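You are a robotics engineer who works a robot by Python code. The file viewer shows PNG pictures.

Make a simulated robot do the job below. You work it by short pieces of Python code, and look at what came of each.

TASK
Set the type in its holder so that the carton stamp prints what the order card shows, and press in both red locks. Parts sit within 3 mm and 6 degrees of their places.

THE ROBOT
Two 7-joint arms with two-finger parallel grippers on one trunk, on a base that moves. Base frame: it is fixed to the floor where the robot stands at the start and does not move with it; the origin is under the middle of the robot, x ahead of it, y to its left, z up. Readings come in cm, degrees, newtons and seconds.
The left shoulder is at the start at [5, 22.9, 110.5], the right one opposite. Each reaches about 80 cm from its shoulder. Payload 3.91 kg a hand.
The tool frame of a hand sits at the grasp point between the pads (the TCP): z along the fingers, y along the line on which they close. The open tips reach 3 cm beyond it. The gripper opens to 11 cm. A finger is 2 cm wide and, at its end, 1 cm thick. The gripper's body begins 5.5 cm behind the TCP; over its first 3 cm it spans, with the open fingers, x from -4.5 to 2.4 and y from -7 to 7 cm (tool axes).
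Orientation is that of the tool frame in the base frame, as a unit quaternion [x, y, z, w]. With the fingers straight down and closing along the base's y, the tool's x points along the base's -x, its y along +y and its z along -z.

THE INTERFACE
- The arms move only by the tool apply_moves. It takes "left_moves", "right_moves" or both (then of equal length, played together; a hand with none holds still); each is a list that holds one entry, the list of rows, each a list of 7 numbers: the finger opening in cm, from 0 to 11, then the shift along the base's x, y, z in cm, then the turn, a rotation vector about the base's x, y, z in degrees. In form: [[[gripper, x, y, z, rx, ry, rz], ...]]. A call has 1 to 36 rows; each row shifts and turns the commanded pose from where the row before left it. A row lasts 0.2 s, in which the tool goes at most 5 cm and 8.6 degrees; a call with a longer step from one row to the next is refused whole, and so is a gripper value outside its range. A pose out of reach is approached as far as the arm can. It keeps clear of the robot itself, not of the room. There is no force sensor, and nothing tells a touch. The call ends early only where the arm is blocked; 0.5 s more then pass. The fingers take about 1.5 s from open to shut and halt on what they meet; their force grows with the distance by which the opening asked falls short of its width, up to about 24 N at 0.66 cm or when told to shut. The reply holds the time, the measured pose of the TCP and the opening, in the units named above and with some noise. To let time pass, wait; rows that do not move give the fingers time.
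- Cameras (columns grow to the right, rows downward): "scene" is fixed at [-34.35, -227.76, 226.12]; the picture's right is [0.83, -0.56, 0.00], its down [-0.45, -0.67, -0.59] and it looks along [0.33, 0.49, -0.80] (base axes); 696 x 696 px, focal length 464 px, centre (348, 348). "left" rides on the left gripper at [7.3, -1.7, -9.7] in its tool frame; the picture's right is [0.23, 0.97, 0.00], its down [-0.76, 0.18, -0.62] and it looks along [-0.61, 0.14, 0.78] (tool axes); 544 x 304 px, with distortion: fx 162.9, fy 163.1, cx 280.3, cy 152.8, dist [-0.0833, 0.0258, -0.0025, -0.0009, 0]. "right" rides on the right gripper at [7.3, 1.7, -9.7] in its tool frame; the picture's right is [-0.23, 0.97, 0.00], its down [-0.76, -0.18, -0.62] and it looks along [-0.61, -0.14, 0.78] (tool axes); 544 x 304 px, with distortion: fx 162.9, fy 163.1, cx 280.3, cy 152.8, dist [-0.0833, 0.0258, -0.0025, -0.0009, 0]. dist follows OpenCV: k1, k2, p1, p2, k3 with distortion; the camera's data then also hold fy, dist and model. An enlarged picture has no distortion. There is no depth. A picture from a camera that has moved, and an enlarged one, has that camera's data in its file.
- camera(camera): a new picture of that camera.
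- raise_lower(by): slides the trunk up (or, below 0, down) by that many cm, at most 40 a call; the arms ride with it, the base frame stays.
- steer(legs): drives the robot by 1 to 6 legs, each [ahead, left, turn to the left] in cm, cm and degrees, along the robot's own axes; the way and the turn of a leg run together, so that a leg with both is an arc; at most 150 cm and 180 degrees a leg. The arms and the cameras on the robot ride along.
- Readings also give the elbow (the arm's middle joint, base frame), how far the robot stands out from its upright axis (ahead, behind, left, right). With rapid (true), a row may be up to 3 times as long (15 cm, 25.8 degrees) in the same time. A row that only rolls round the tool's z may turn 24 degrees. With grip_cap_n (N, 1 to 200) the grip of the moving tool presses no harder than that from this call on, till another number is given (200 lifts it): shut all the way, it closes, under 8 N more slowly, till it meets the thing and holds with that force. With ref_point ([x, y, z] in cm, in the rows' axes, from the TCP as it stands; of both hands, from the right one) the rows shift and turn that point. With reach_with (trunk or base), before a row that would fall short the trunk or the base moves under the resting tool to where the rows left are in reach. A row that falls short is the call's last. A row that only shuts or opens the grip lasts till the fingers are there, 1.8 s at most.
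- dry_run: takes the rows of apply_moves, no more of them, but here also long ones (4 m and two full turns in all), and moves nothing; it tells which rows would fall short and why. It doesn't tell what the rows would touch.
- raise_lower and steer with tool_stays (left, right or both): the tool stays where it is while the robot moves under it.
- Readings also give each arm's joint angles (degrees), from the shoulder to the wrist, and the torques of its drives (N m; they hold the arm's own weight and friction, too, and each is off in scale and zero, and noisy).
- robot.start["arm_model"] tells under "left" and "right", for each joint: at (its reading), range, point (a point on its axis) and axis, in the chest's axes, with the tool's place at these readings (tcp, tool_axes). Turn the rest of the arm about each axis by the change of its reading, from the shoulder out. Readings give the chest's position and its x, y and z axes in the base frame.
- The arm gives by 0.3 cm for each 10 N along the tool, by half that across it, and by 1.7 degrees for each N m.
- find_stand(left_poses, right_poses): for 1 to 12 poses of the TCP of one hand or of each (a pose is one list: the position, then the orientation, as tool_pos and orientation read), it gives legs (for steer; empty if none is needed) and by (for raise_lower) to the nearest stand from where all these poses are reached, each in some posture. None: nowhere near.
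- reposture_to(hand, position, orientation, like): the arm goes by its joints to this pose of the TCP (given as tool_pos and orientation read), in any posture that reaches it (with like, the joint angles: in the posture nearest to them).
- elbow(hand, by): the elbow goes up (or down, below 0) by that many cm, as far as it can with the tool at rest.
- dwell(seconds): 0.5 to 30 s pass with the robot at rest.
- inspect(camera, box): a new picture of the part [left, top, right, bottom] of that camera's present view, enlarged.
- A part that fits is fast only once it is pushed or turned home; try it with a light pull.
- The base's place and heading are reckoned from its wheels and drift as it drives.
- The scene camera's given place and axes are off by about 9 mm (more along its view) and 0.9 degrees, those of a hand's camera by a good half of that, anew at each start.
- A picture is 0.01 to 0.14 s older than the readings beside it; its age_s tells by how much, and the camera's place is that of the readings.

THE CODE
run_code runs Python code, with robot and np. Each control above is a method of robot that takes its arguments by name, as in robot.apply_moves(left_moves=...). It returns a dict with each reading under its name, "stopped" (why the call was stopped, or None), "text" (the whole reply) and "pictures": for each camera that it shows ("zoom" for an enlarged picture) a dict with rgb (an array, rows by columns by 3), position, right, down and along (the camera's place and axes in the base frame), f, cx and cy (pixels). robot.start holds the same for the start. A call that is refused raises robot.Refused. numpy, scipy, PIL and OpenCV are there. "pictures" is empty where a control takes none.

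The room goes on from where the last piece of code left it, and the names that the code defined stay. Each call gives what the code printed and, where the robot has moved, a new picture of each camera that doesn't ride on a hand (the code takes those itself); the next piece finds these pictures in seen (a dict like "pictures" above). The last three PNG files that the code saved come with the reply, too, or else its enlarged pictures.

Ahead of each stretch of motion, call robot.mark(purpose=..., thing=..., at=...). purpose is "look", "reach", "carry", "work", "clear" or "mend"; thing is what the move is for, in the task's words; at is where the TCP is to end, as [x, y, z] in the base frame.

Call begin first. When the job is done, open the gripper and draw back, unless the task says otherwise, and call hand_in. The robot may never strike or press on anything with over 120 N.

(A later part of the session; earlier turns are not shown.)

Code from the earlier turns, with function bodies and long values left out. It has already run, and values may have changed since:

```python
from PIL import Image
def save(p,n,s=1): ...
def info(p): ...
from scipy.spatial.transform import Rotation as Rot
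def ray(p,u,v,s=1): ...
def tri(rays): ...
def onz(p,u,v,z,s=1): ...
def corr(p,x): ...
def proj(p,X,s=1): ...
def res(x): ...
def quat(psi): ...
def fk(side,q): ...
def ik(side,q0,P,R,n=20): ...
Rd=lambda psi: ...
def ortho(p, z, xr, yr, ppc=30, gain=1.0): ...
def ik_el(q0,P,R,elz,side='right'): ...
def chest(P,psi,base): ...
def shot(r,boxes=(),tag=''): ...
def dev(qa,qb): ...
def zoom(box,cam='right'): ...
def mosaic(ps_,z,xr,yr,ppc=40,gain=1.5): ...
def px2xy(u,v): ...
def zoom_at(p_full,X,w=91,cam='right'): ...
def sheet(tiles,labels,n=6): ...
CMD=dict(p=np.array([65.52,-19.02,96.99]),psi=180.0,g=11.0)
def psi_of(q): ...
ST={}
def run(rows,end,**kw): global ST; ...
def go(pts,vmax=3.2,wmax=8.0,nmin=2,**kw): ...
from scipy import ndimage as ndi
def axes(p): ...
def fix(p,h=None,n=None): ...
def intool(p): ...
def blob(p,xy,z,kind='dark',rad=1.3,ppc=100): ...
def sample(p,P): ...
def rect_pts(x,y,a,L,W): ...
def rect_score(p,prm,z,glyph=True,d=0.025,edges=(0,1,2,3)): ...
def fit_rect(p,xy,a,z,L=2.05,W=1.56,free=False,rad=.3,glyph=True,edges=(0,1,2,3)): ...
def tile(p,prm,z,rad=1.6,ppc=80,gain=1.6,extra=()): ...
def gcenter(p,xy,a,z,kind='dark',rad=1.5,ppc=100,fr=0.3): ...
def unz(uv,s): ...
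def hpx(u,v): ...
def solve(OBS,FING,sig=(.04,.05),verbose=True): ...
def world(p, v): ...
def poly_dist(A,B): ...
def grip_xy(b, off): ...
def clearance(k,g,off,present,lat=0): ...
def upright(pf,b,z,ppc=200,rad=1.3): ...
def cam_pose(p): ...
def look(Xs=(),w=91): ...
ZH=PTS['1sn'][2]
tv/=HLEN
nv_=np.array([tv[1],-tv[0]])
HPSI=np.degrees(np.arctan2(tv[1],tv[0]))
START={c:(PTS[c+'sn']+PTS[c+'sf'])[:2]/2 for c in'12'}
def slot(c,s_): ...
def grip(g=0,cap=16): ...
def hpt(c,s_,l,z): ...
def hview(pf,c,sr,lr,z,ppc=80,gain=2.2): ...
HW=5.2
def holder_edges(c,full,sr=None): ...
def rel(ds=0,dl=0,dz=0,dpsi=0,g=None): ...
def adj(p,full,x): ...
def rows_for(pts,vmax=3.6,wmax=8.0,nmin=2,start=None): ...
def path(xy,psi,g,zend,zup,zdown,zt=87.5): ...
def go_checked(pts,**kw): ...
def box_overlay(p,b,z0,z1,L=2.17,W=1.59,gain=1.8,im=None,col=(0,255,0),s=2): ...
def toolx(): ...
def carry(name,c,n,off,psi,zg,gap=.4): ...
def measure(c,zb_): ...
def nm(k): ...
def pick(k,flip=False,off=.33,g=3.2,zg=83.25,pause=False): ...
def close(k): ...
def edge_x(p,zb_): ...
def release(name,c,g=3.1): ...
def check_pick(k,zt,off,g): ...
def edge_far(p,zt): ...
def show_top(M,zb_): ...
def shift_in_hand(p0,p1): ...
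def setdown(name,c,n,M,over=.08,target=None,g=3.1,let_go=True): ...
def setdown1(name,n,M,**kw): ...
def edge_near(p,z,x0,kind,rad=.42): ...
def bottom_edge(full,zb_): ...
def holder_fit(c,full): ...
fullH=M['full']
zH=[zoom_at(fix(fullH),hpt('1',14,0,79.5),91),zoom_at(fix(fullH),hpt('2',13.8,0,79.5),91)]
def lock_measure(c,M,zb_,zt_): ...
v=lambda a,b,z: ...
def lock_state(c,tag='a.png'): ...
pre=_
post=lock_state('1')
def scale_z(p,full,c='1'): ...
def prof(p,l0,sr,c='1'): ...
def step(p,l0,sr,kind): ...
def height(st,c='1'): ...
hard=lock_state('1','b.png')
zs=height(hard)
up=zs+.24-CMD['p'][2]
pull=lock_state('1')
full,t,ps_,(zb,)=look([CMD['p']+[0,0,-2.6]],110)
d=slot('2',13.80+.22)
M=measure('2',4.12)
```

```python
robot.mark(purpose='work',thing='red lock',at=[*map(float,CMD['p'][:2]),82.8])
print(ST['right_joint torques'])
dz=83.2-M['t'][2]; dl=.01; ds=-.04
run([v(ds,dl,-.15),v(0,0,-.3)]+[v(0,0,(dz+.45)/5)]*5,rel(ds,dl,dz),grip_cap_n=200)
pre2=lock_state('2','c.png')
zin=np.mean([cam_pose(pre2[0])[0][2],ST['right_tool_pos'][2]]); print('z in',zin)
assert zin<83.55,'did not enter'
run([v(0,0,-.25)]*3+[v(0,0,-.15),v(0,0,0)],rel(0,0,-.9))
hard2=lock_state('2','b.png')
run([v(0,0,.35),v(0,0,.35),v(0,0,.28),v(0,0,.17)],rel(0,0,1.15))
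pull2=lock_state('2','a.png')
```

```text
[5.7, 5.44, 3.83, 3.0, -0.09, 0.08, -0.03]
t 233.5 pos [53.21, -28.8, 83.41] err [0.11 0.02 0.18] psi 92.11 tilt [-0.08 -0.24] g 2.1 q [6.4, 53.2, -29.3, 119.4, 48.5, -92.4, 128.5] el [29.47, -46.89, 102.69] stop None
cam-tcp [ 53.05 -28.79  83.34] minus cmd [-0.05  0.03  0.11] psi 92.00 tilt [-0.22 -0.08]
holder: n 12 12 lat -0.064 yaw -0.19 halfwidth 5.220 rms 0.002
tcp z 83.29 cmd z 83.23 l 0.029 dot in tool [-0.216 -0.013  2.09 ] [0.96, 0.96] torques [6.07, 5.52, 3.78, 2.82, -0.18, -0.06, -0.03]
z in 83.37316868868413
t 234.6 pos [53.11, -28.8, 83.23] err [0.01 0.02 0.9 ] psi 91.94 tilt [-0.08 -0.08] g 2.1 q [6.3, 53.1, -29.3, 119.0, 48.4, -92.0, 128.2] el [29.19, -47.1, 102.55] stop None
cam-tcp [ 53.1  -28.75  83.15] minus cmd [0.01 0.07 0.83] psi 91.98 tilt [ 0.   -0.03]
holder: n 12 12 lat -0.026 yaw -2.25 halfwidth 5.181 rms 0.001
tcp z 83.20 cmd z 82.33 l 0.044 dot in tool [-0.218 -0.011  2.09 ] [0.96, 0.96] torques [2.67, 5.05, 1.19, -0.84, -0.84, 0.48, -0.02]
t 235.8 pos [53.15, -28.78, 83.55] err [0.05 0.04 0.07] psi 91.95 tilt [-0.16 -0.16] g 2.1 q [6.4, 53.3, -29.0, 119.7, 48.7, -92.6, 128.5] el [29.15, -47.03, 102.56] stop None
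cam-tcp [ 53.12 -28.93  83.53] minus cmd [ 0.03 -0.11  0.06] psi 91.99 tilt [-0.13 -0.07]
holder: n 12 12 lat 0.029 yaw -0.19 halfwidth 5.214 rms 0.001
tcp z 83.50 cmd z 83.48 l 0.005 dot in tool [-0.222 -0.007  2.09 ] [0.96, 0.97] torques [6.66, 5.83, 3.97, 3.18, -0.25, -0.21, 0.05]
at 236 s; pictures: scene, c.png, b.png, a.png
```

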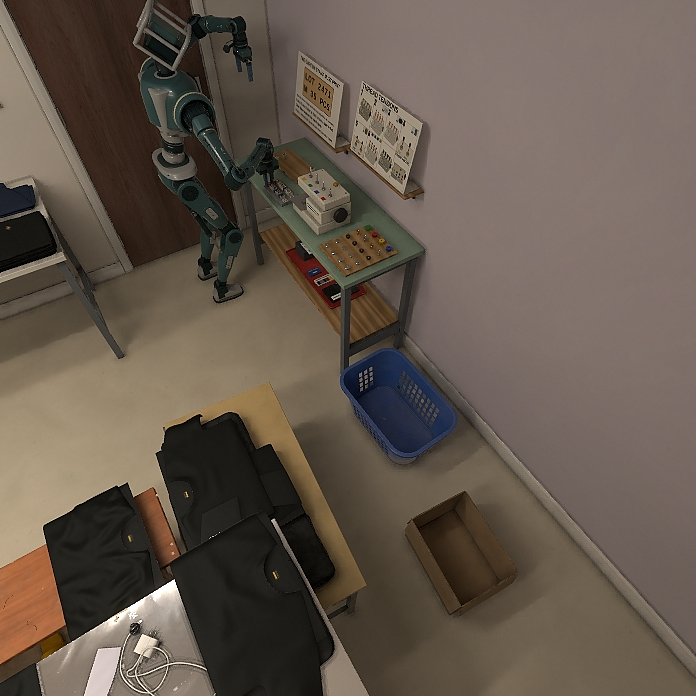

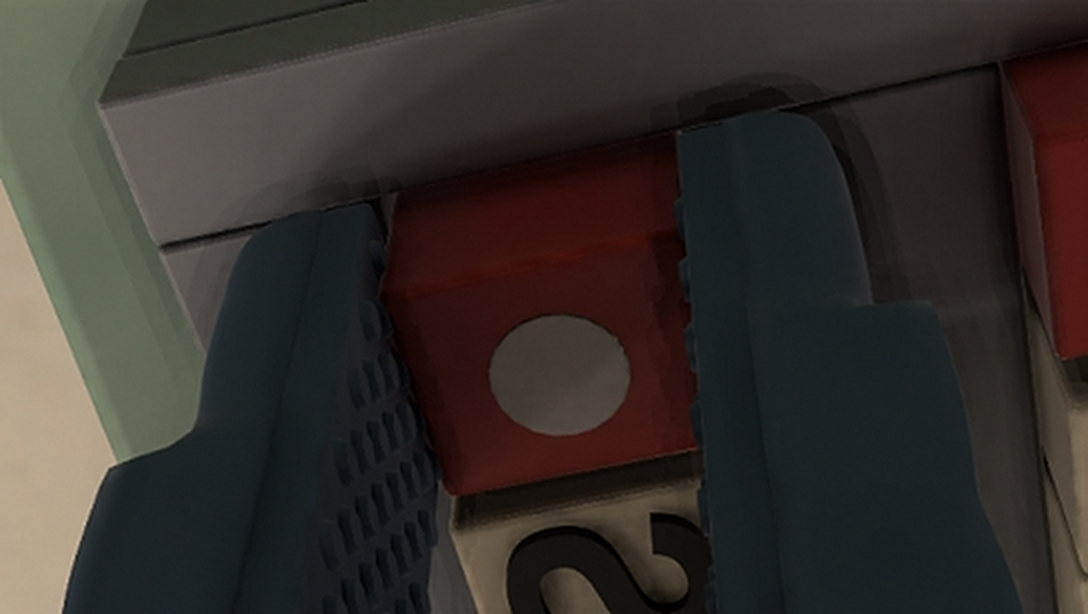

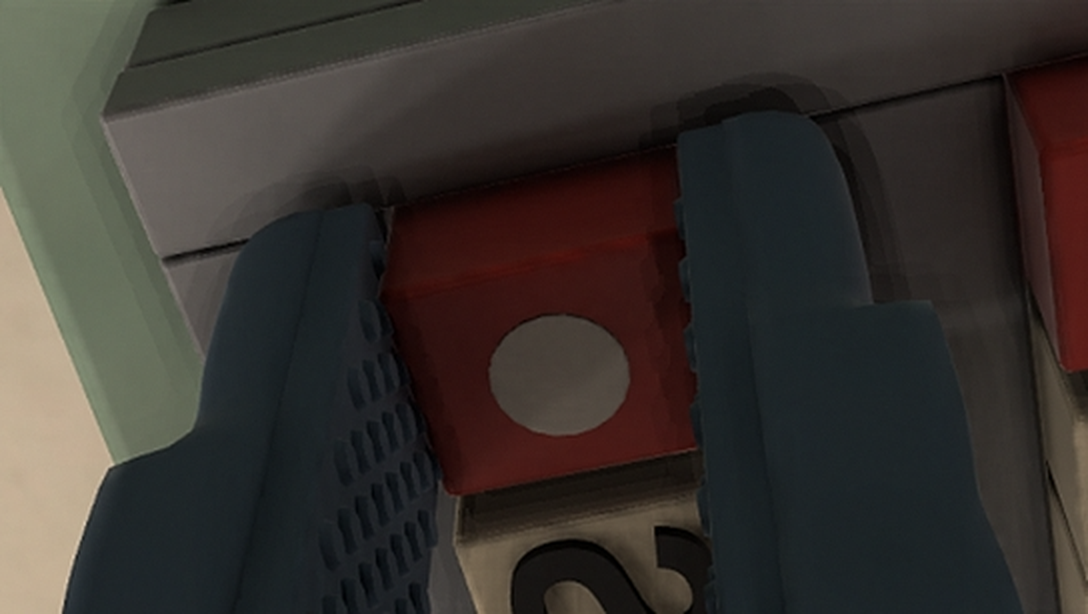

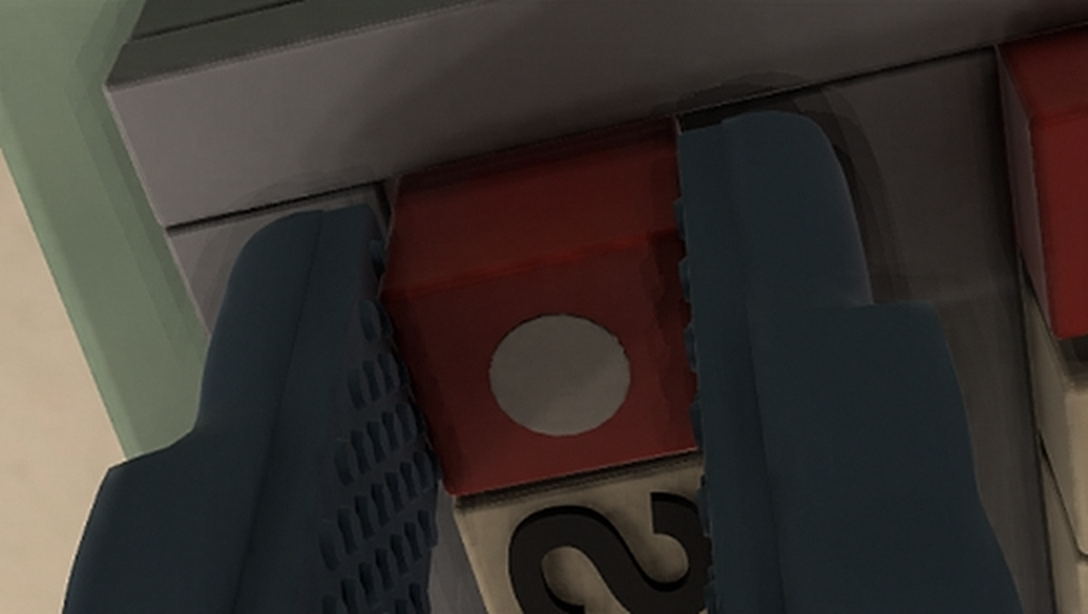

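```python
def force(q,dt):
    q=np.array(q,float); p0,R0,_=fk('right',q); J=[]
    for i in range(7):
        p,R,_=fk('right',q+np.eye(7)[i]*.01); J.append(np.r_[(p-p0)/100,Rot.from_matrix(R@R0.T).as_rotvec()]/np.radians(.01))
    J=np.array(J); A=np.vstack([J,np.diag([0,0,0,1,1,1])*.5]); F=np.linalg.lstsq(A,np.r_[dt,np.zeros(6)],rcond=None)[0]
    return F[:3].round(1),(J@F-dt).round(1)
qa=[14.5,47.6,-31.1,110.7,47.8,-94.9,124.1]; t0=np.array([8.0,4.99,4.32,3.13,-.01,.08,-.02])
for n_,tq in(('1 before',[6.98,4.47,3.37,2.73,-.02,.21,.02]),('1 press',[4.15,3.56,1.37,1.71,.32,.28,.03]),('1 hard',[2.93,3.3,.35,-.12,-.21,.82,-.01]),('1 pull',[8.6,5.32,4.99,4.37,.31,-.4,-.03])): print(n_,force(qa,np.array(tq)-t0))
qb=[6.3,53.1,-29.3,119.0,48.4,-92.0,128.2]; t0=np.array([5.9,5.5,3.83,2.95,-.1,.05,-.03])
for n_,tq in(('2 hard',[2.67,5.05,1.19,-.84,-.84,.48,-.02]),('2 pull',[6.66,5.83,3.97,3.18,-.25,-.21,.05])): print(n_,force(qb,np.array(tq)-t0))
# first lock as seen now
full,x,p=pull2; q=adj(zoom_at(fix(full),hpt('1',13.8,0,80.8),91),full,x)[0]
X,sz=gcenter(q,slot('1',13.75),0,81.11,'light',rad=.8); print('lock 1 dot s,l',(X[:2]-START['1'])@tv,(X[:2]-START['1'])@nv_,sz)
Mx=dict(full=full,x=x,p=p,xb=.67); lock_measure('2',Mx,4.12,2.09)
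save(q,'a.png',2)
```

```text
1 before (array([-0.1,  1. , -3.4]), array([-0., -0.,  0., -0.,  0., -0., -0.]))
1 press (array([ -1.8,   2. , -10.5]), array([ 0. , -0. ,  0. , -0. ,  0. , -0.1, -0. ]))
1 hard (array([  2. ,   1.6, -18.9]), array([-0. , -0.1,  0.1, -0. ,  0. , -0.1, -0. ]))
1 pull (array([-3.3, -0.1,  5.8]), array([ 0.1,  0. , -0.1, -0. ,  0. ,  0. ,  0. ]))
2 hard (array([  3.6,  -1.1, -17.1]), array([-0. , -0. ,  0.1, -0. ,  0. , -0. , -0. ]))
2 pull (array([0.7, 0.4, 1.9]), array([-0.2, -0.1,  0.2,  0. , -0. ,  0. , -0.1]))
lock 1 dot s,l 13.750000000000002 -9.936146250066819e-15 (np.float64(0.96), np.float64(0.96))
wall [14.705 14.695 14.765] dot s 13.644 l -0.007 size (np.float64(0.96), np.float64(0.97)) front bottom s 14.534 -> centre 13.654 dot in tool [-0.222 -0.007  2.09 ]
at 236 s; pictures: a.png
```

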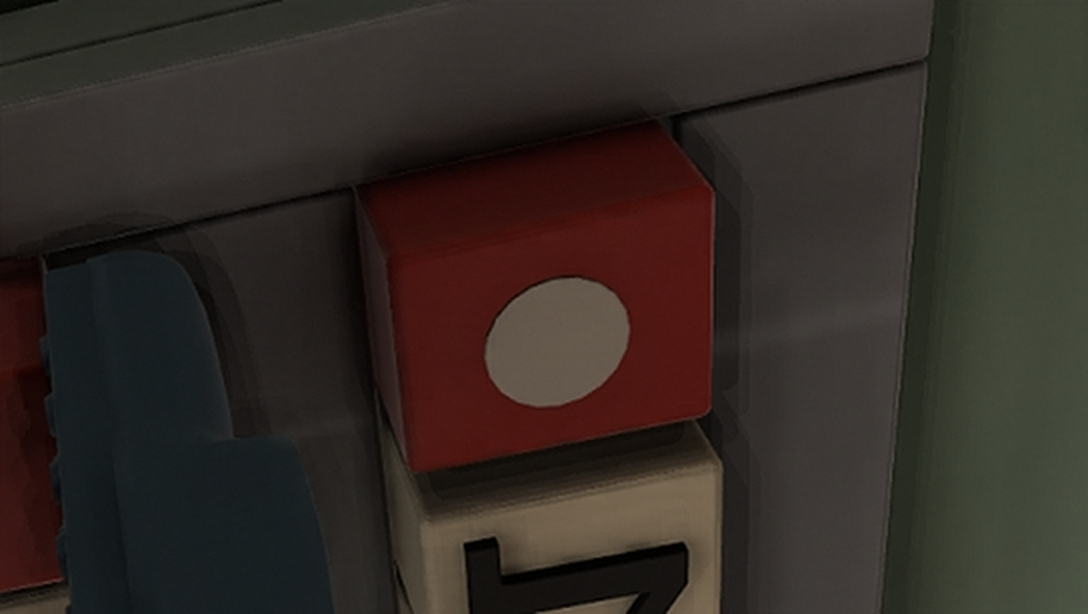

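```python
robot.mark(purpose='mend',thing='red lock',at=[*map(float,CMD['p'][:2]),82.8])
run([v(0,0,.4),v(0,0,.7),v(.04,0,.7),v(.04,0,.4)],rel(.08,0,2.2))
M=measure('2',4.12)
out,sd,sf,ld=lock_measure('2',M,4.12,2.09)
```

```text
t 236.9 pos [53.24, -28.59, 85.79] err [0.15 0.15 0.11] psi 91.94 tilt [-0.08 -0.24] g 2.1 q [7.8, 54.2, -27.5, 122.3, 51.1, -95.8, 129.7] el [29.98, -47.4, 103.12] stop None
cam-tcp [ 53.09 -28.83  85.73] minus cmd [-0.01 -0.09  0.05] psi 91.94 tilt [-0.13 -0.2 ]
holder: n 12 12 lat -0.042 yaw 0.31 halfwidth 5.211 rms 0.001
part: centre s 13.92  l 0.033  bottom z 81.58  yaw -0.33  front edge in tool 0.66 | tcp s 14.08 z 85.70
wall [14.72  14.715 14.74 ] dot s 13.745 l 0.027 size (np.float64(0.95), np.float64(0.97)) front bottom s 14.616 -> centre 13.736 dot in tool [-0.217 -0.011  2.091]
at 237 s; pictures: scene, a.png
```

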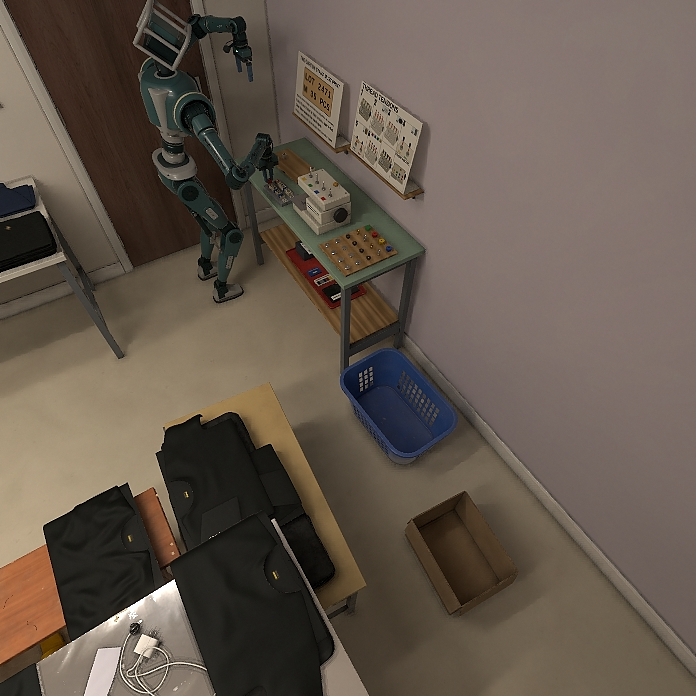

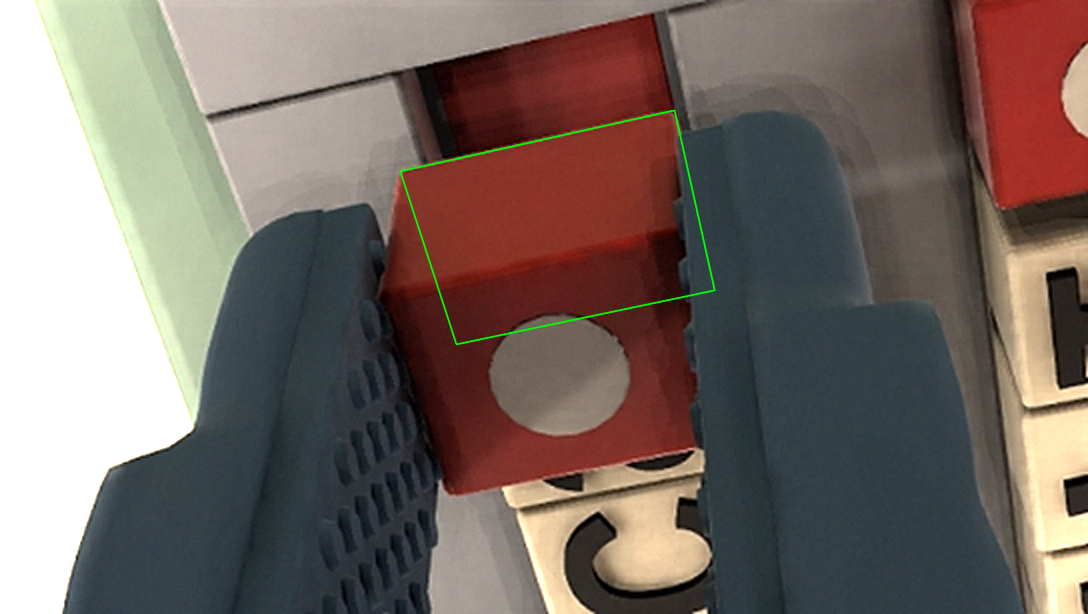

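```python
dz=83.2-M['t'][2]; dl=-.055; k=(dz+.45)/5
run([v(0,dl,-.15),v(0,0,-.3),v(0,0,k),v(0,0,k),v(0,0,k),v(0,0,k),v(.04,0,k)],rel(.04,dl,dz))
pre2=lock_state('2','c.png')
zin=np.mean([cam_pose(pre2[0])[0][2],ST['right_tool_pos'][2]]); print('z in',zin)
assert zin<83.55,'did not enter'
run([v(0,0,-.3)]*4+[v(0,0,-.15),v(0,0,0),v(0,0,0)],rel(0,0,-1.35))
hard2=lock_state('2','b.png'); print(force(qb,np.array(ST['right_joint torques'])-t0)[0])
up=83.48-CMD['p'][2]
run([v(0,0,up*.3),v(0,0,up*.3),v(0,0,up*.25),v(0,0,up*.15)],rel(0,0,up))
pull2=lock_state('2','a.png'); print(force(qb,np.array(ST['right_joint torques'])-t0)[0])
```

```text
t 238.7 pos [53.19, -28.67, 83.23] err [0.15 0.03 0.05] psi 91.94 tilt [ 0.   -0.16] g 2.1 q [6.1, 52.9, -29.0, 119.4, 48.2, -92.4, 128.4] el [29.14, -47.09, 102.25] stop None
cam-tcp [ 53.02 -28.75  83.29] minus cmd [-0.02 -0.05  0.11] psi 91.93 tilt [-0.04  0.04]
holder: n 12 12 lat -0.099 yaw -1.76 halfwidth 5.235 rms 0.001
tcp z 83.20 cmd z 83.18 l 0.038 dot in tool [-0.216 -0.009  2.09 ] [0.96, 0.97] torques [5.79, 5.99, 4.1, 3.9, 0.08, 0.1, 0.03]
z in 83.25783031475437
t 240.2 pos [53.18, -28.66, 83.04] err [0.14 0.04 1.21] psi 91.94 tilt [ 0.33 -0.48] g 2.1 q [6.1, 52.6, -29.3, 118.9, 47.4, -92.2, 128.2] el [29.46, -46.74, 102.34] stop None
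cam-tcp [ 53.09 -28.66  83.02] minus cmd [0.05 0.04 1.19] psi 91.98 tilt [ 0.19 -0.36]
holder: n 12 12 lat -0.080 yaw -3.99 halfwidth 5.215 rms 0.000
tcp z 82.99 cmd z 81.83 l 0.086 dot in tool [-0.38  -0.043  2.092] [0.98, 0.99] torques [0.31, 3.05, -1.02, -1.04, -0.05, 0.99, 0.0]
[  2.    2.5 -23.7]
t 241.5 pos [53.09, -28.63, 83.47] err [ 0.05  0.07 -0.01] psi 91.94 tilt [-0.08 -0.24] g 2.1 q [6.1, 53.0, -28.8, 120.0, 48.2, -92.9, 128.6] el [29.36, -47.14, 102.68] stop None
cam-tcp [ 53.13 -28.62  83.45] minus cmd [ 0.09  0.08 -0.03] psi 92.01 tilt [-0.01 -0.19]
holder: n 12 12 lat 0.142 yaw 1.82 halfwidth 5.192 rms 0.000
tcp z 83.47 cmd z 83.48 l -0.097 dot in tool [-0.381 -0.046  2.091] [0.98, 0.98] torques [6.26, 5.44, 3.79, 3.43, 0.35, -0.17, -0.06]
[-0.3  0.6  2.5]
at 241 s; pictures: scene, c.png, b.png, a.png
```

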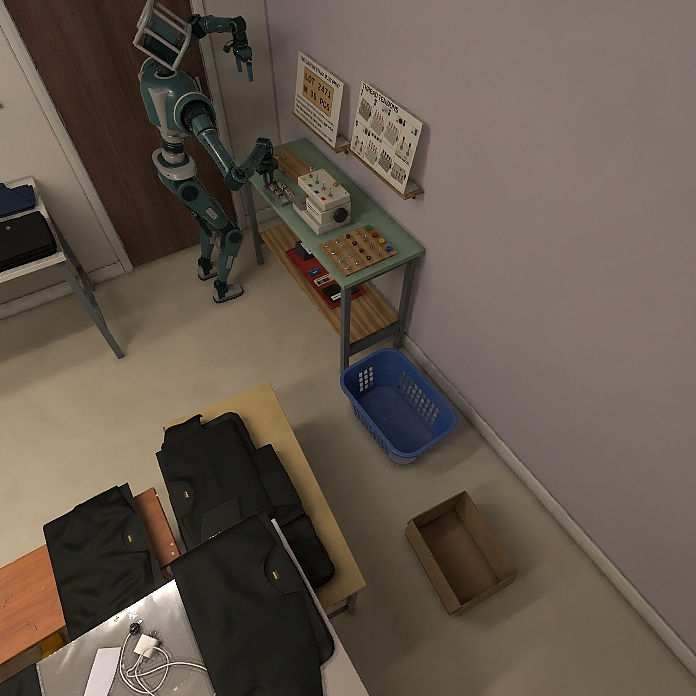

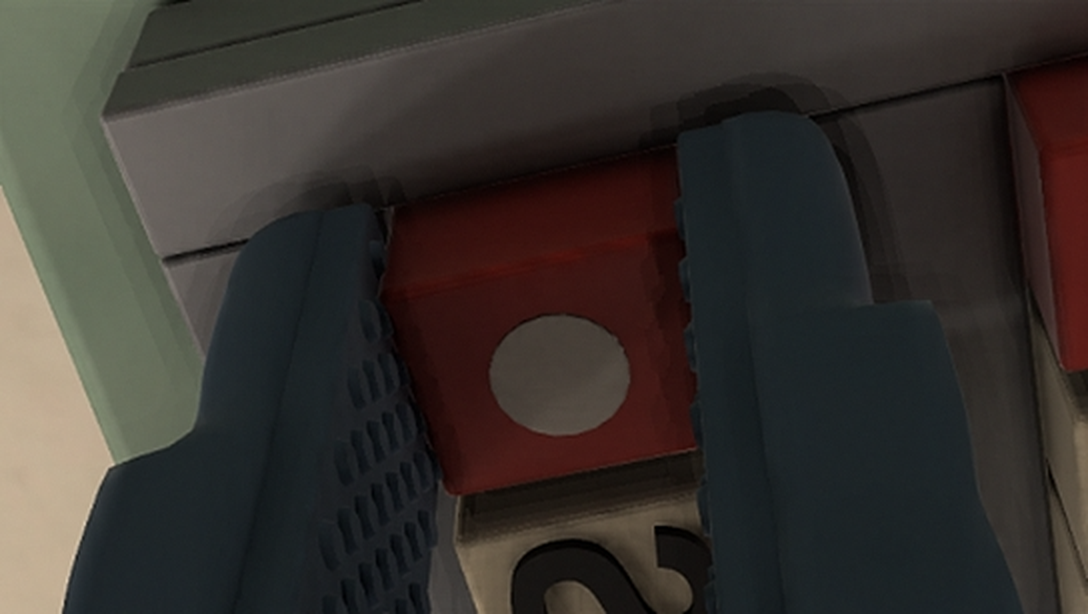

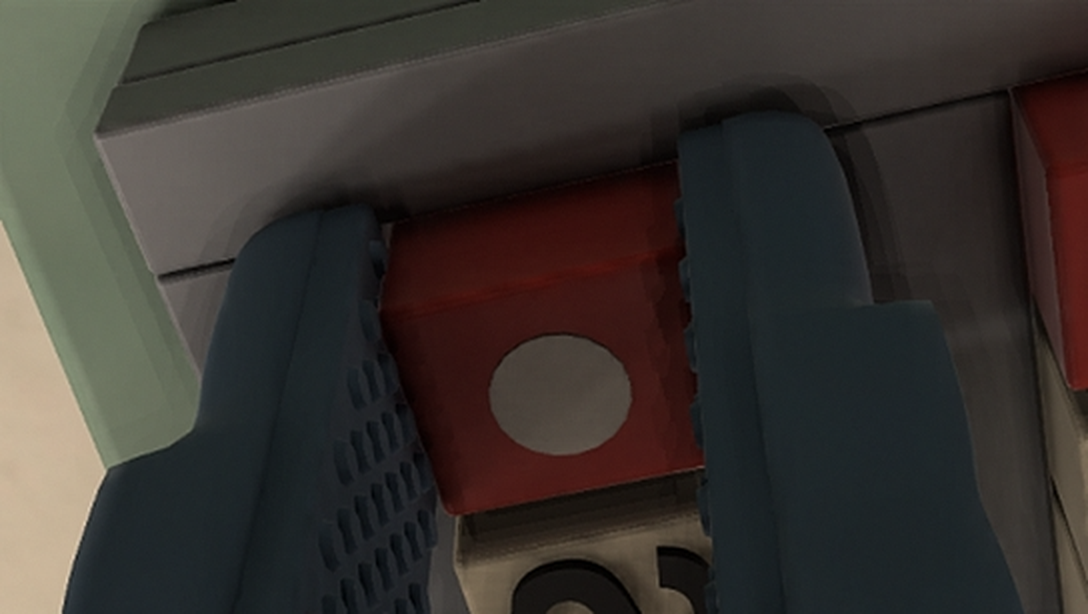

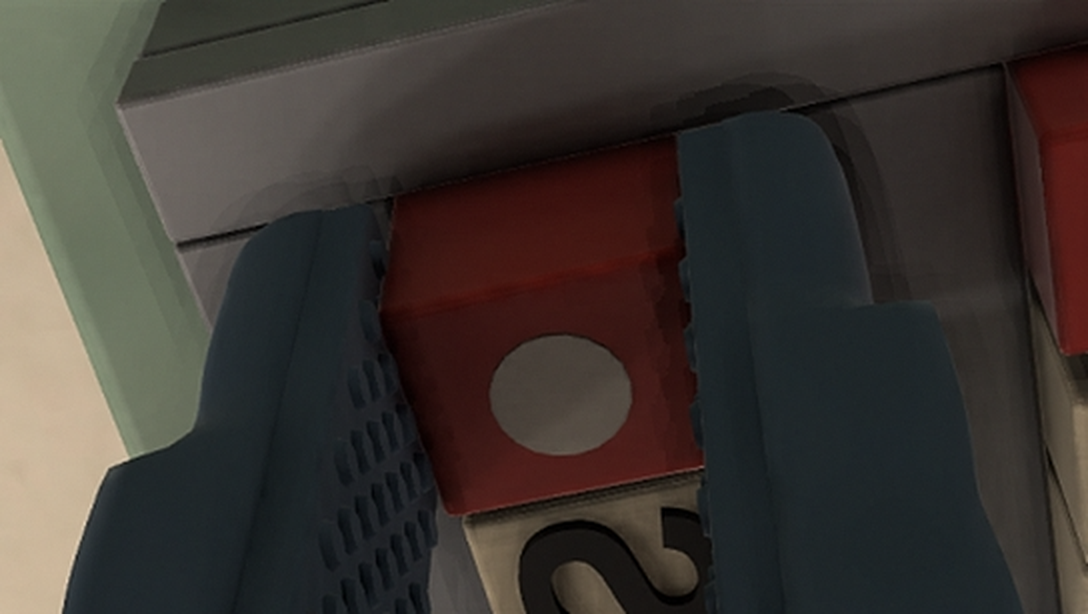

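```python
def seat(c,full,p,zdot=81.15,zcam=None):
    """dot of line c's lock relative to the end wall and the channel, from one picture"""
    t,R=cam_pose(full); q=fix(p)
    if zcam is not None: q['position']=q['position']+[0,0,zcam-t[2]]
    X,sz=gcenter(q,slot(c,13.78),0,zdot,'light',rad=.85,ppc=200); X,sz=gcenter(q,X[:2]+[.013,.007],0,zdot,'light',rad=.85,ppc=200)
    ss=np.arange(14.3,15.3,.005); l0=2.5 if c=='1' else -2.65
    Lt,S=np.meshgrid(np.linspace(l0-.15,l0+.15,20),ss); w=ss[np.argmin(ndi.gaussian_filter1d(sample(q,hpt(c,S,Lt,ZH)).mean((1,2)),2))]
    l=np.arange(-.4,.4,.004); sg=1 if c=='1' else -1; S,Lt=np.meshgrid(np.linspace(14.85,15.4,25),sg*(2.91+l)); vv=sample(q,hpt(c,S,Lt,ZH)).mean(1)
    f=np.log(vv[:,1]+3)-.5*np.log(vv[:,0]+3)-.5*np.log(vv[:,2]+3); a,b=f[:25].mean(),f[-25:].mean(); e=2.91+l[0]+.004*np.clip((b-f)/(b-a),0,1).sum()
    return 'to wall %.3f  to outer edge %.3f  dot %.3f'%(w-(X[:2]-START[c])@tv, e-sg*(X[:2]-START[c])@nv_, np.mean(sz))
print('L1 before ',seat('1',pre[0],pre[2],81.23,83.32))
print('L1 pressed',seat('1',post[0],post[2],81.15,83.24))
print('L1 pull   ',seat('1',pull[0],pull[2],81.15,83.24))
full=pull2[0]; p=zoom_at(fix(full),hpt('1',14.2,1,80.5),91); print('L1 now    ',seat('1',full,p,81.15,83.47))
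print('L2 entered',seat('2',pre2[0],pre2[2],81.15,83.24))
print('L2 pressed',seat('2',hard2[0],hard2[2],81.15,82.99))
print('L2 now    ',seat('2',pull2[0],pull2[2],81.15,83.47))
```

```text
L1 before  to wall 0.930  to outer edge 2.956  dot 0.960
L1 pressed to wall 0.939  to outer edge 2.921  dot 0.960
L1 pull    to wall 0.944  to outer edge 2.917  dot 0.960
L1 now     to wall 0.908  to outer edge 2.916  dot 0.960
L2 entered to wall 0.940  to outer edge 2.907  dot 0.960
L2 pressed to wall 0.936  to outer edge 2.910  dot 0.960
L2 now     to wall 1.222  to outer edge 2.776  dot 1.000
at 241 s; pictures: 595_zoom.png
```

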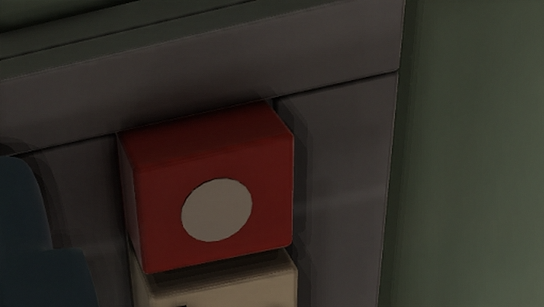

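```python
robot.mark(purpose='mend',thing='red lock',at=[*map(float,CMD['p'][:2]),82.6])
run([v(0,0,.4),v(0,0,.65),v(-.02,0,.6),v(-.02,0,.35)],rel(-.04,0,2.0))
M=measure('2',3.86)
out,sd,sf,ld=lock_measure('2',M,3.86,1.83)
```

```text
t 242.8 pos [53.08, -28.66, 85.44] err [ 0.04  0.08 -0.04] psi 91.95 tilt [-0.16 -0.16] g 2.1 q [7.2, 53.9, -27.2, 122.3, 50.6, -95.8, 129.6] el [29.69, -47.59, 102.96] stop None
cam-tcp [ 53.1  -28.74  85.66] minus cmd [ 0.06 -0.    0.18] psi 92.03 tilt [-0.06 -0.2 ]
holder: n 12 12 lat 0.149 yaw 2.08 halfwidth 5.241 rms 0.001
part: centre s 13.93  l -0.133  bottom z 81.68  yaw -2.01  front edge in tool 0.66 | tcp s 14.08 z 85.54
wall [14.76 14.76 14.78] dot s 13.827 l -0.135 size (np.float64(0.95), np.float64(0.96)) front bottom s 14.703 -> centre 13.823 dot in tool [-0.223 -0.004  1.831]
at 243 s; pictures: scene, a.png
```

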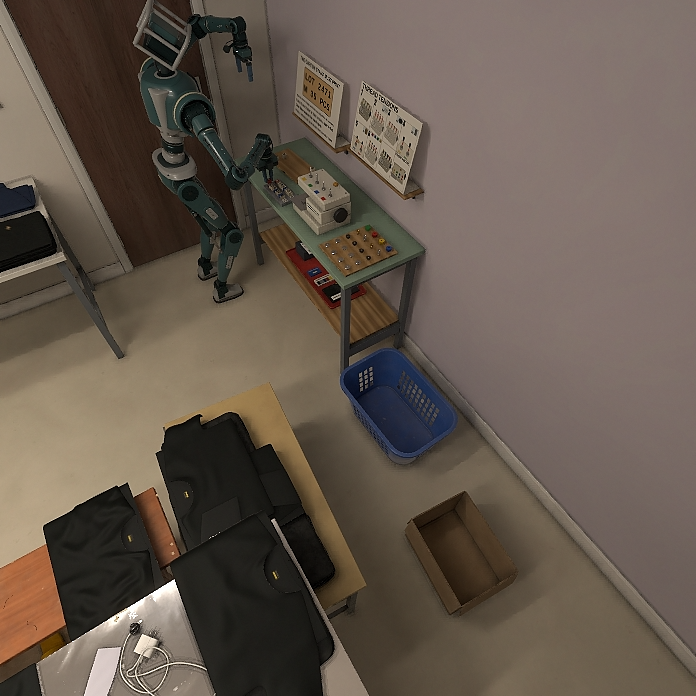

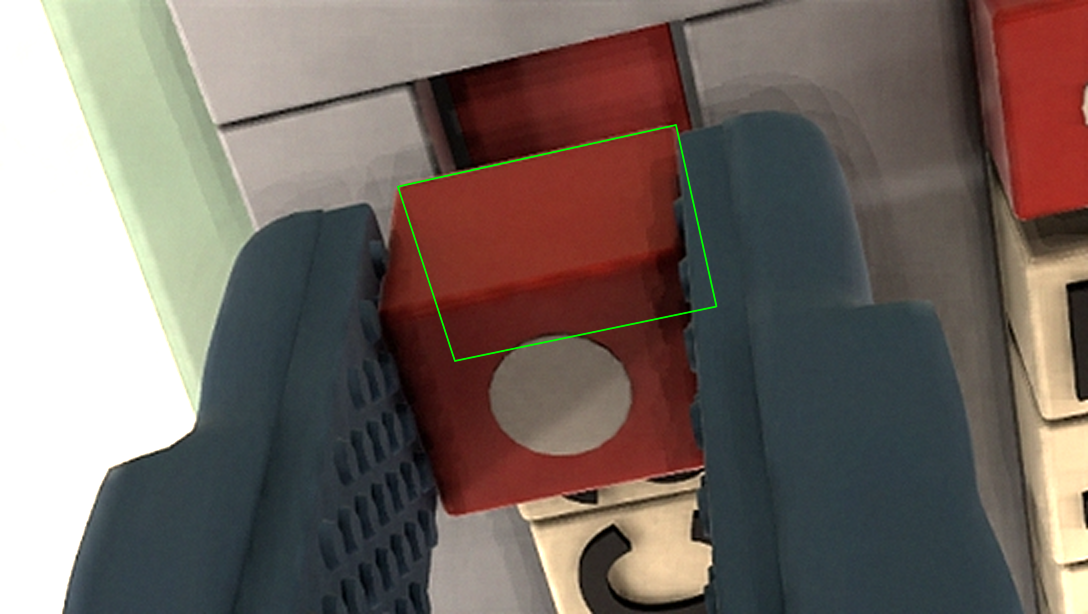

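```python
def end_fit(c,full):
    lc=2.29 if c=='2' else -2.29; e=[]
    for sg in(-1,1):
        q=fix(zoom_at(fix(full),hpt(c,15,lc+sg*HW,ZH),91)); l=np.arange(-.45,.45,.004)
        S,Lt=np.meshgrid(np.linspace(14.9,15.6,25),lc+sg*(HW+l)); vv=sample(q,hpt(c,S,Lt,ZH)).mean(1)
        f=np.log(vv[:,1]+3)-.5*np.log(vv[:,0]+3)-.5*np.log(vv[:,2]+3); a,b=f[:25].mean(),f[-25:].mean()
        e.append(sg*(HW+l[0]+.004*np.clip((b-f)/(b-a),0,1).sum()))
    return np.array([(e[0]+e[1])/2,0,(e[1]-e[0])/2])
def end_state(c,full):
    x=end_fit(c,full); t,R=cam_pose(full); q,dd=adj(full,full,x); tt=t+dd
    print('end fit',x.round(3),'tcp z %.3f  l %.3f  (cmd z %.2f)'%(tt[2],(tt[:2]-START[c])@nv_,CMD['p'][2])); return x,tt
x,tt=end_state('2',M['full']); M['x']=x; M['t']=tt
out,sd,sf,ld=lock_measure('2',M,3.86,1.83)
```

```text
end fit [0.091 0.    5.242] tcp z 85.534  l -0.071  (cmd z 85.48)
wall [14.76 14.76 14.78] dot s 13.827 l -0.077 size (np.float64(0.95), np.float64(0.96)) front bottom s 14.703 -> centre 13.823 dot in tool [-0.223 -0.004  1.831]
at 243 s; pictures: 603_zoom.png, 604_zoom.png, 605_zoom.png
```

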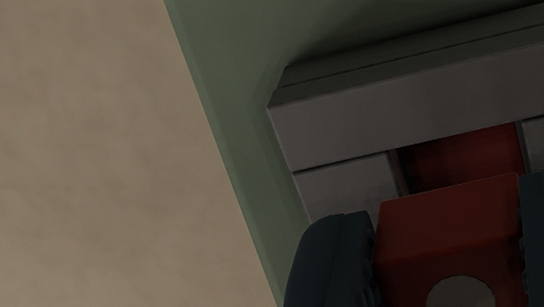

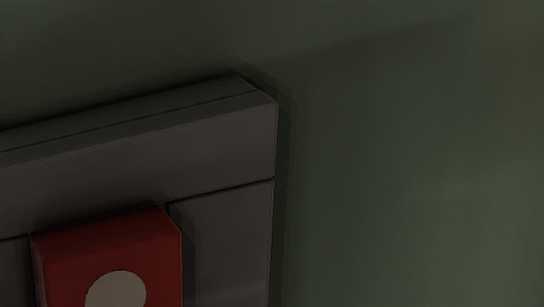

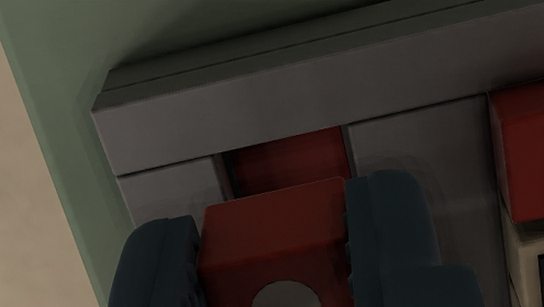

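```python
def snap(tag):
    full,t,ps_,_=look(); x,tt=end_state('2',full); p=zoom_at(fix(full),t+[0,0,-2.6]); save(p,tag,2)
    print('   ',seat('2',full,p,81.15,tt[2]),'force',force(qb,np.array(ST['right_joint torques'])-t0)[0]); return tt
robot.mark(purpose='work',thing='red lock',at=[*map(float,CMD['p'][:2]),82.95])
dz=82.95-M['t'][2]; dl=.07; k=(dz+.45)/5
run([v(-.04,dl,-.15),v(0,0,-.3),v(0,0,k),v(0,0,k),v(0,0,k),v(0,0,k),v(.04,0,k)],rel(0,dl,dz))
tin=snap('c.png'); assert tin[2]<83.25,'did not enter'
run([v(0,0,-.25),v(0,0,-.25),v(0,0,0)],rel(0,0,-.5))
tp=snap('b.png')
up=tp[2]-.055+.13-CMD['p'][2]
run([v(0,0,up*.35),v(0,0,up*.3),v(0,0,up*.2),v(0,0,up*.15)],rel(0,0,up))
tl=snap('a.png')
```

```text
t 244.7 pos [53.24, -28.69, 82.99] err [0.13 0.05 0.09] psi 91.94 tilt [ 0.01 -0.32] g 2.1 q [6.3, 53.0, -29.8, 119.1, 47.7, -91.8, 128.6] el [29.22, -47.06, 102.46] stop None
cam-tcp [ 53.09 -28.77  82.96] minus cmd [-0.02 -0.03  0.06] psi 91.99 tilt [ 0.12 -0.31]
end fit [0.01  0.    5.196] tcp z 82.968  l -0.010  (cmd z 82.90)
    to wall 0.938  to outer edge 2.897  dot 0.960 force [-1.6 -0.3  0.1]
t 245.4 pos [53.24, -28.69, 82.99] err [0.13 0.05 0.59] psi 91.94 tilt [ 0.09 -0.4 ] g 2.1 q [6.3, 52.9, -29.8, 118.9, 47.7, -91.9, 128.5] el [29.22, -47.06, 102.46] stop None
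cam-tcp [ 53.09 -28.77  82.95] minus cmd [-0.02 -0.03  0.56] psi 92.00 tilt [ 0.13 -0.36]
end fit [0.011 0.    5.199] tcp z 82.954  l -0.008  (cmd z 82.40)
    to wall 0.933  to outer edge 2.891  dot 0.960 force [  1.9   1.6 -14.8]
t 246.5 pos [53.24, -28.69, 82.99] err [ 0.13  0.05 -0.04] psi 92.11 tilt [ 0.09 -0.4 ] g 2.1 q [6.2, 53.0, -29.7, 119.2, 47.8, -91.9, 128.6] el [29.38, -47.05, 102.23] stop None
cam-tcp [ 53.09 -28.76  82.95] minus cmd [-0.02 -0.03 -0.07] psi 91.99 tilt [ 0.1  -0.29]
end fit [0.014 0.    5.203] tcp z 82.948  l -0.007  (cmd z 83.03)
    to wall 0.938  to outer edge 2.896  dot 0.960 force [-5.7 -2.5  6.4]
at 247 s; pictures: scene, c.png, b.png, a.png
```

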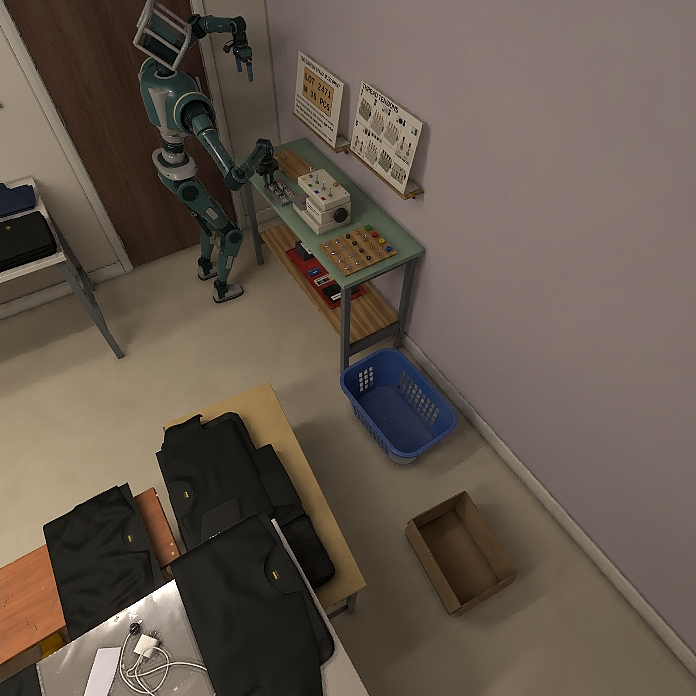

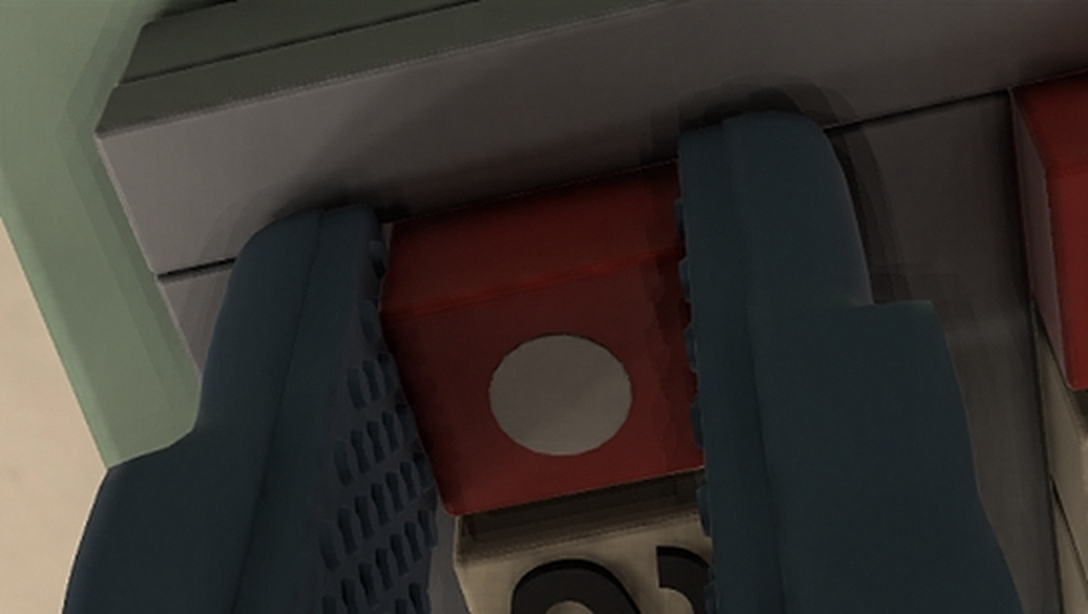

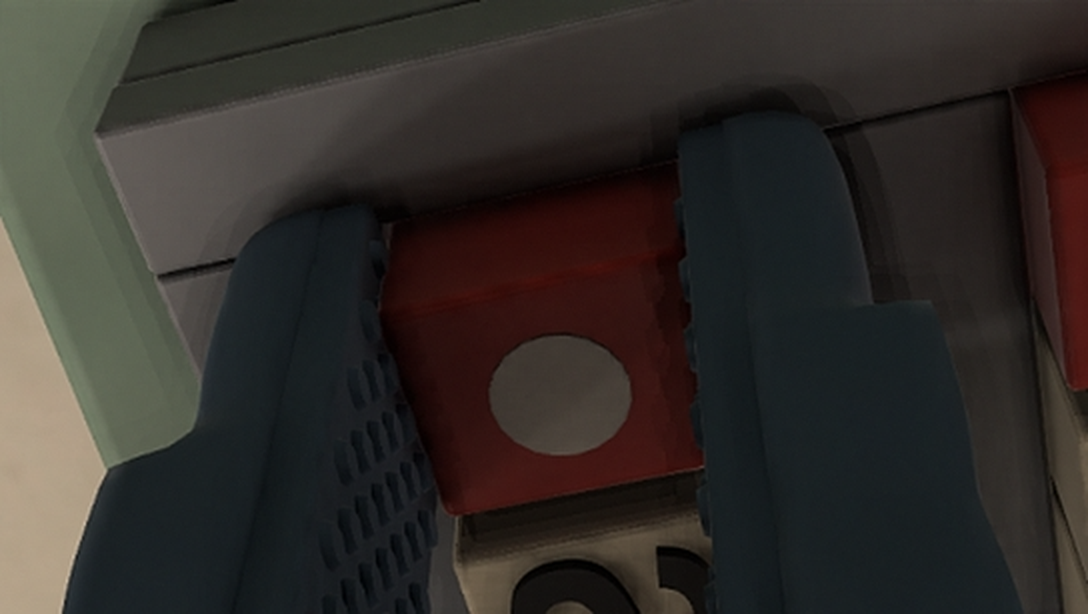

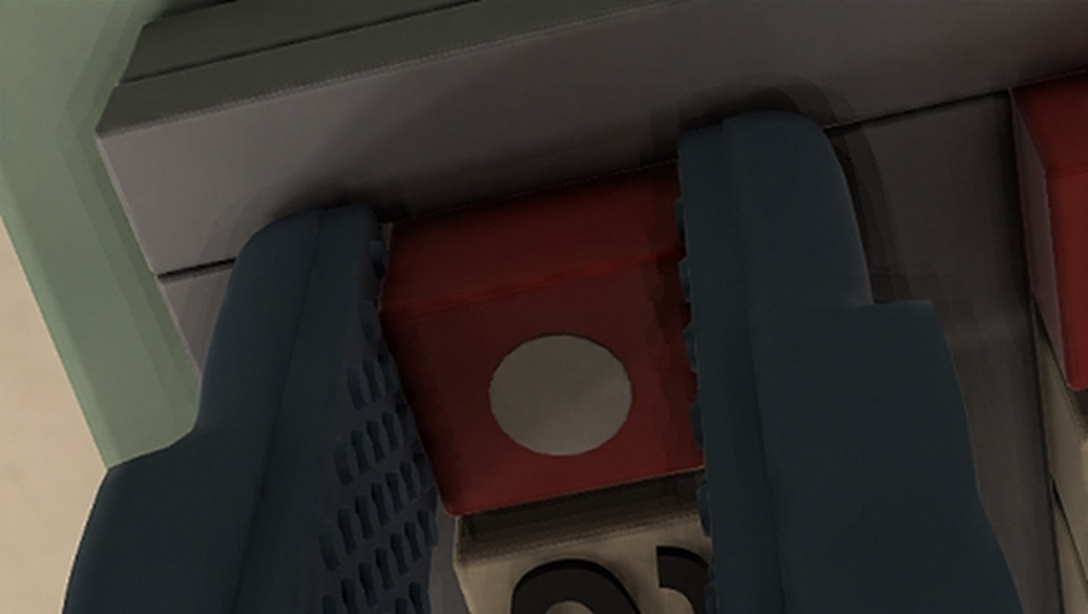

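```python
robot.mark(purpose='clear',thing='red lock',at=[54.5,-32.5,96])
grip(3.2)
tr=snap('c.png')
p0=CMD['p'].copy()
go_checked([(*p0[:2],85.3,CMD['psi'],3.2,2.5),(53.6,-30,90,CMD['psi'],7,2.5),(54.5,-32.5,96,CMD['psi'],11,3)])
full,t,ps_,_=look(); fullF=full
zs_=[zoom_at(fix(full),hpt('2',s_,2.3,81),100) for s_ in(1.5,5,9,13.5)]+[zoom_at(fix(full),hpt('2',7,2.3,81),230)]
im=mosaic([fix(p) for p in zs_],81.25,(49,63),(-47.5,-25),60,1.7); Image.fromarray(im).save('a.png')
Image.fromarray(im[:,::-1].copy()).save('b.png')
print(ST['right_grip_width'])
```

```text
t 247.1 pos [53.07, -28.68, 83.05] err [-0.04  0.06  0.02] psi 92.11 tilt [ 0.09 -0.4 ] g 3.18 q [6.2, 53.0, -29.6, 119.3, 47.8, -92.0, 128.6] el [29.39, -46.84, 102.35] stop None
cam-tcp [ 53.01 -28.75  82.99] minus cmd [-0.1  -0.02 -0.04] psi 92.03 tilt [ 0.07 -0.27]
end fit [-0.067  0.     5.167] tcp z 83.074  l -0.008  (cmd z 83.03)
    to wall 0.456  to outer edge 2.895  dot 0.960 force [-0.6 -0.5  2.3]
t 249.2 pos [54.5, -32.49, 96.09] err [0.   0.01 0.09] psi 91.94 tilt [0.16 0.  ] g 10.97 q [18.7, 66.3, -21.7, 126.1, 70.8, -101.8, 130.4] el [31.35, -50.91, 109.77] stop None
cam-tcp [ 54.44 -32.45  96.12] minus cmd [-0.06  0.05  0.12] psi 91.99 tilt [0.04 0.03]
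10.97
at 249 s; pictures: scene, c.png, a.png, b.png
```

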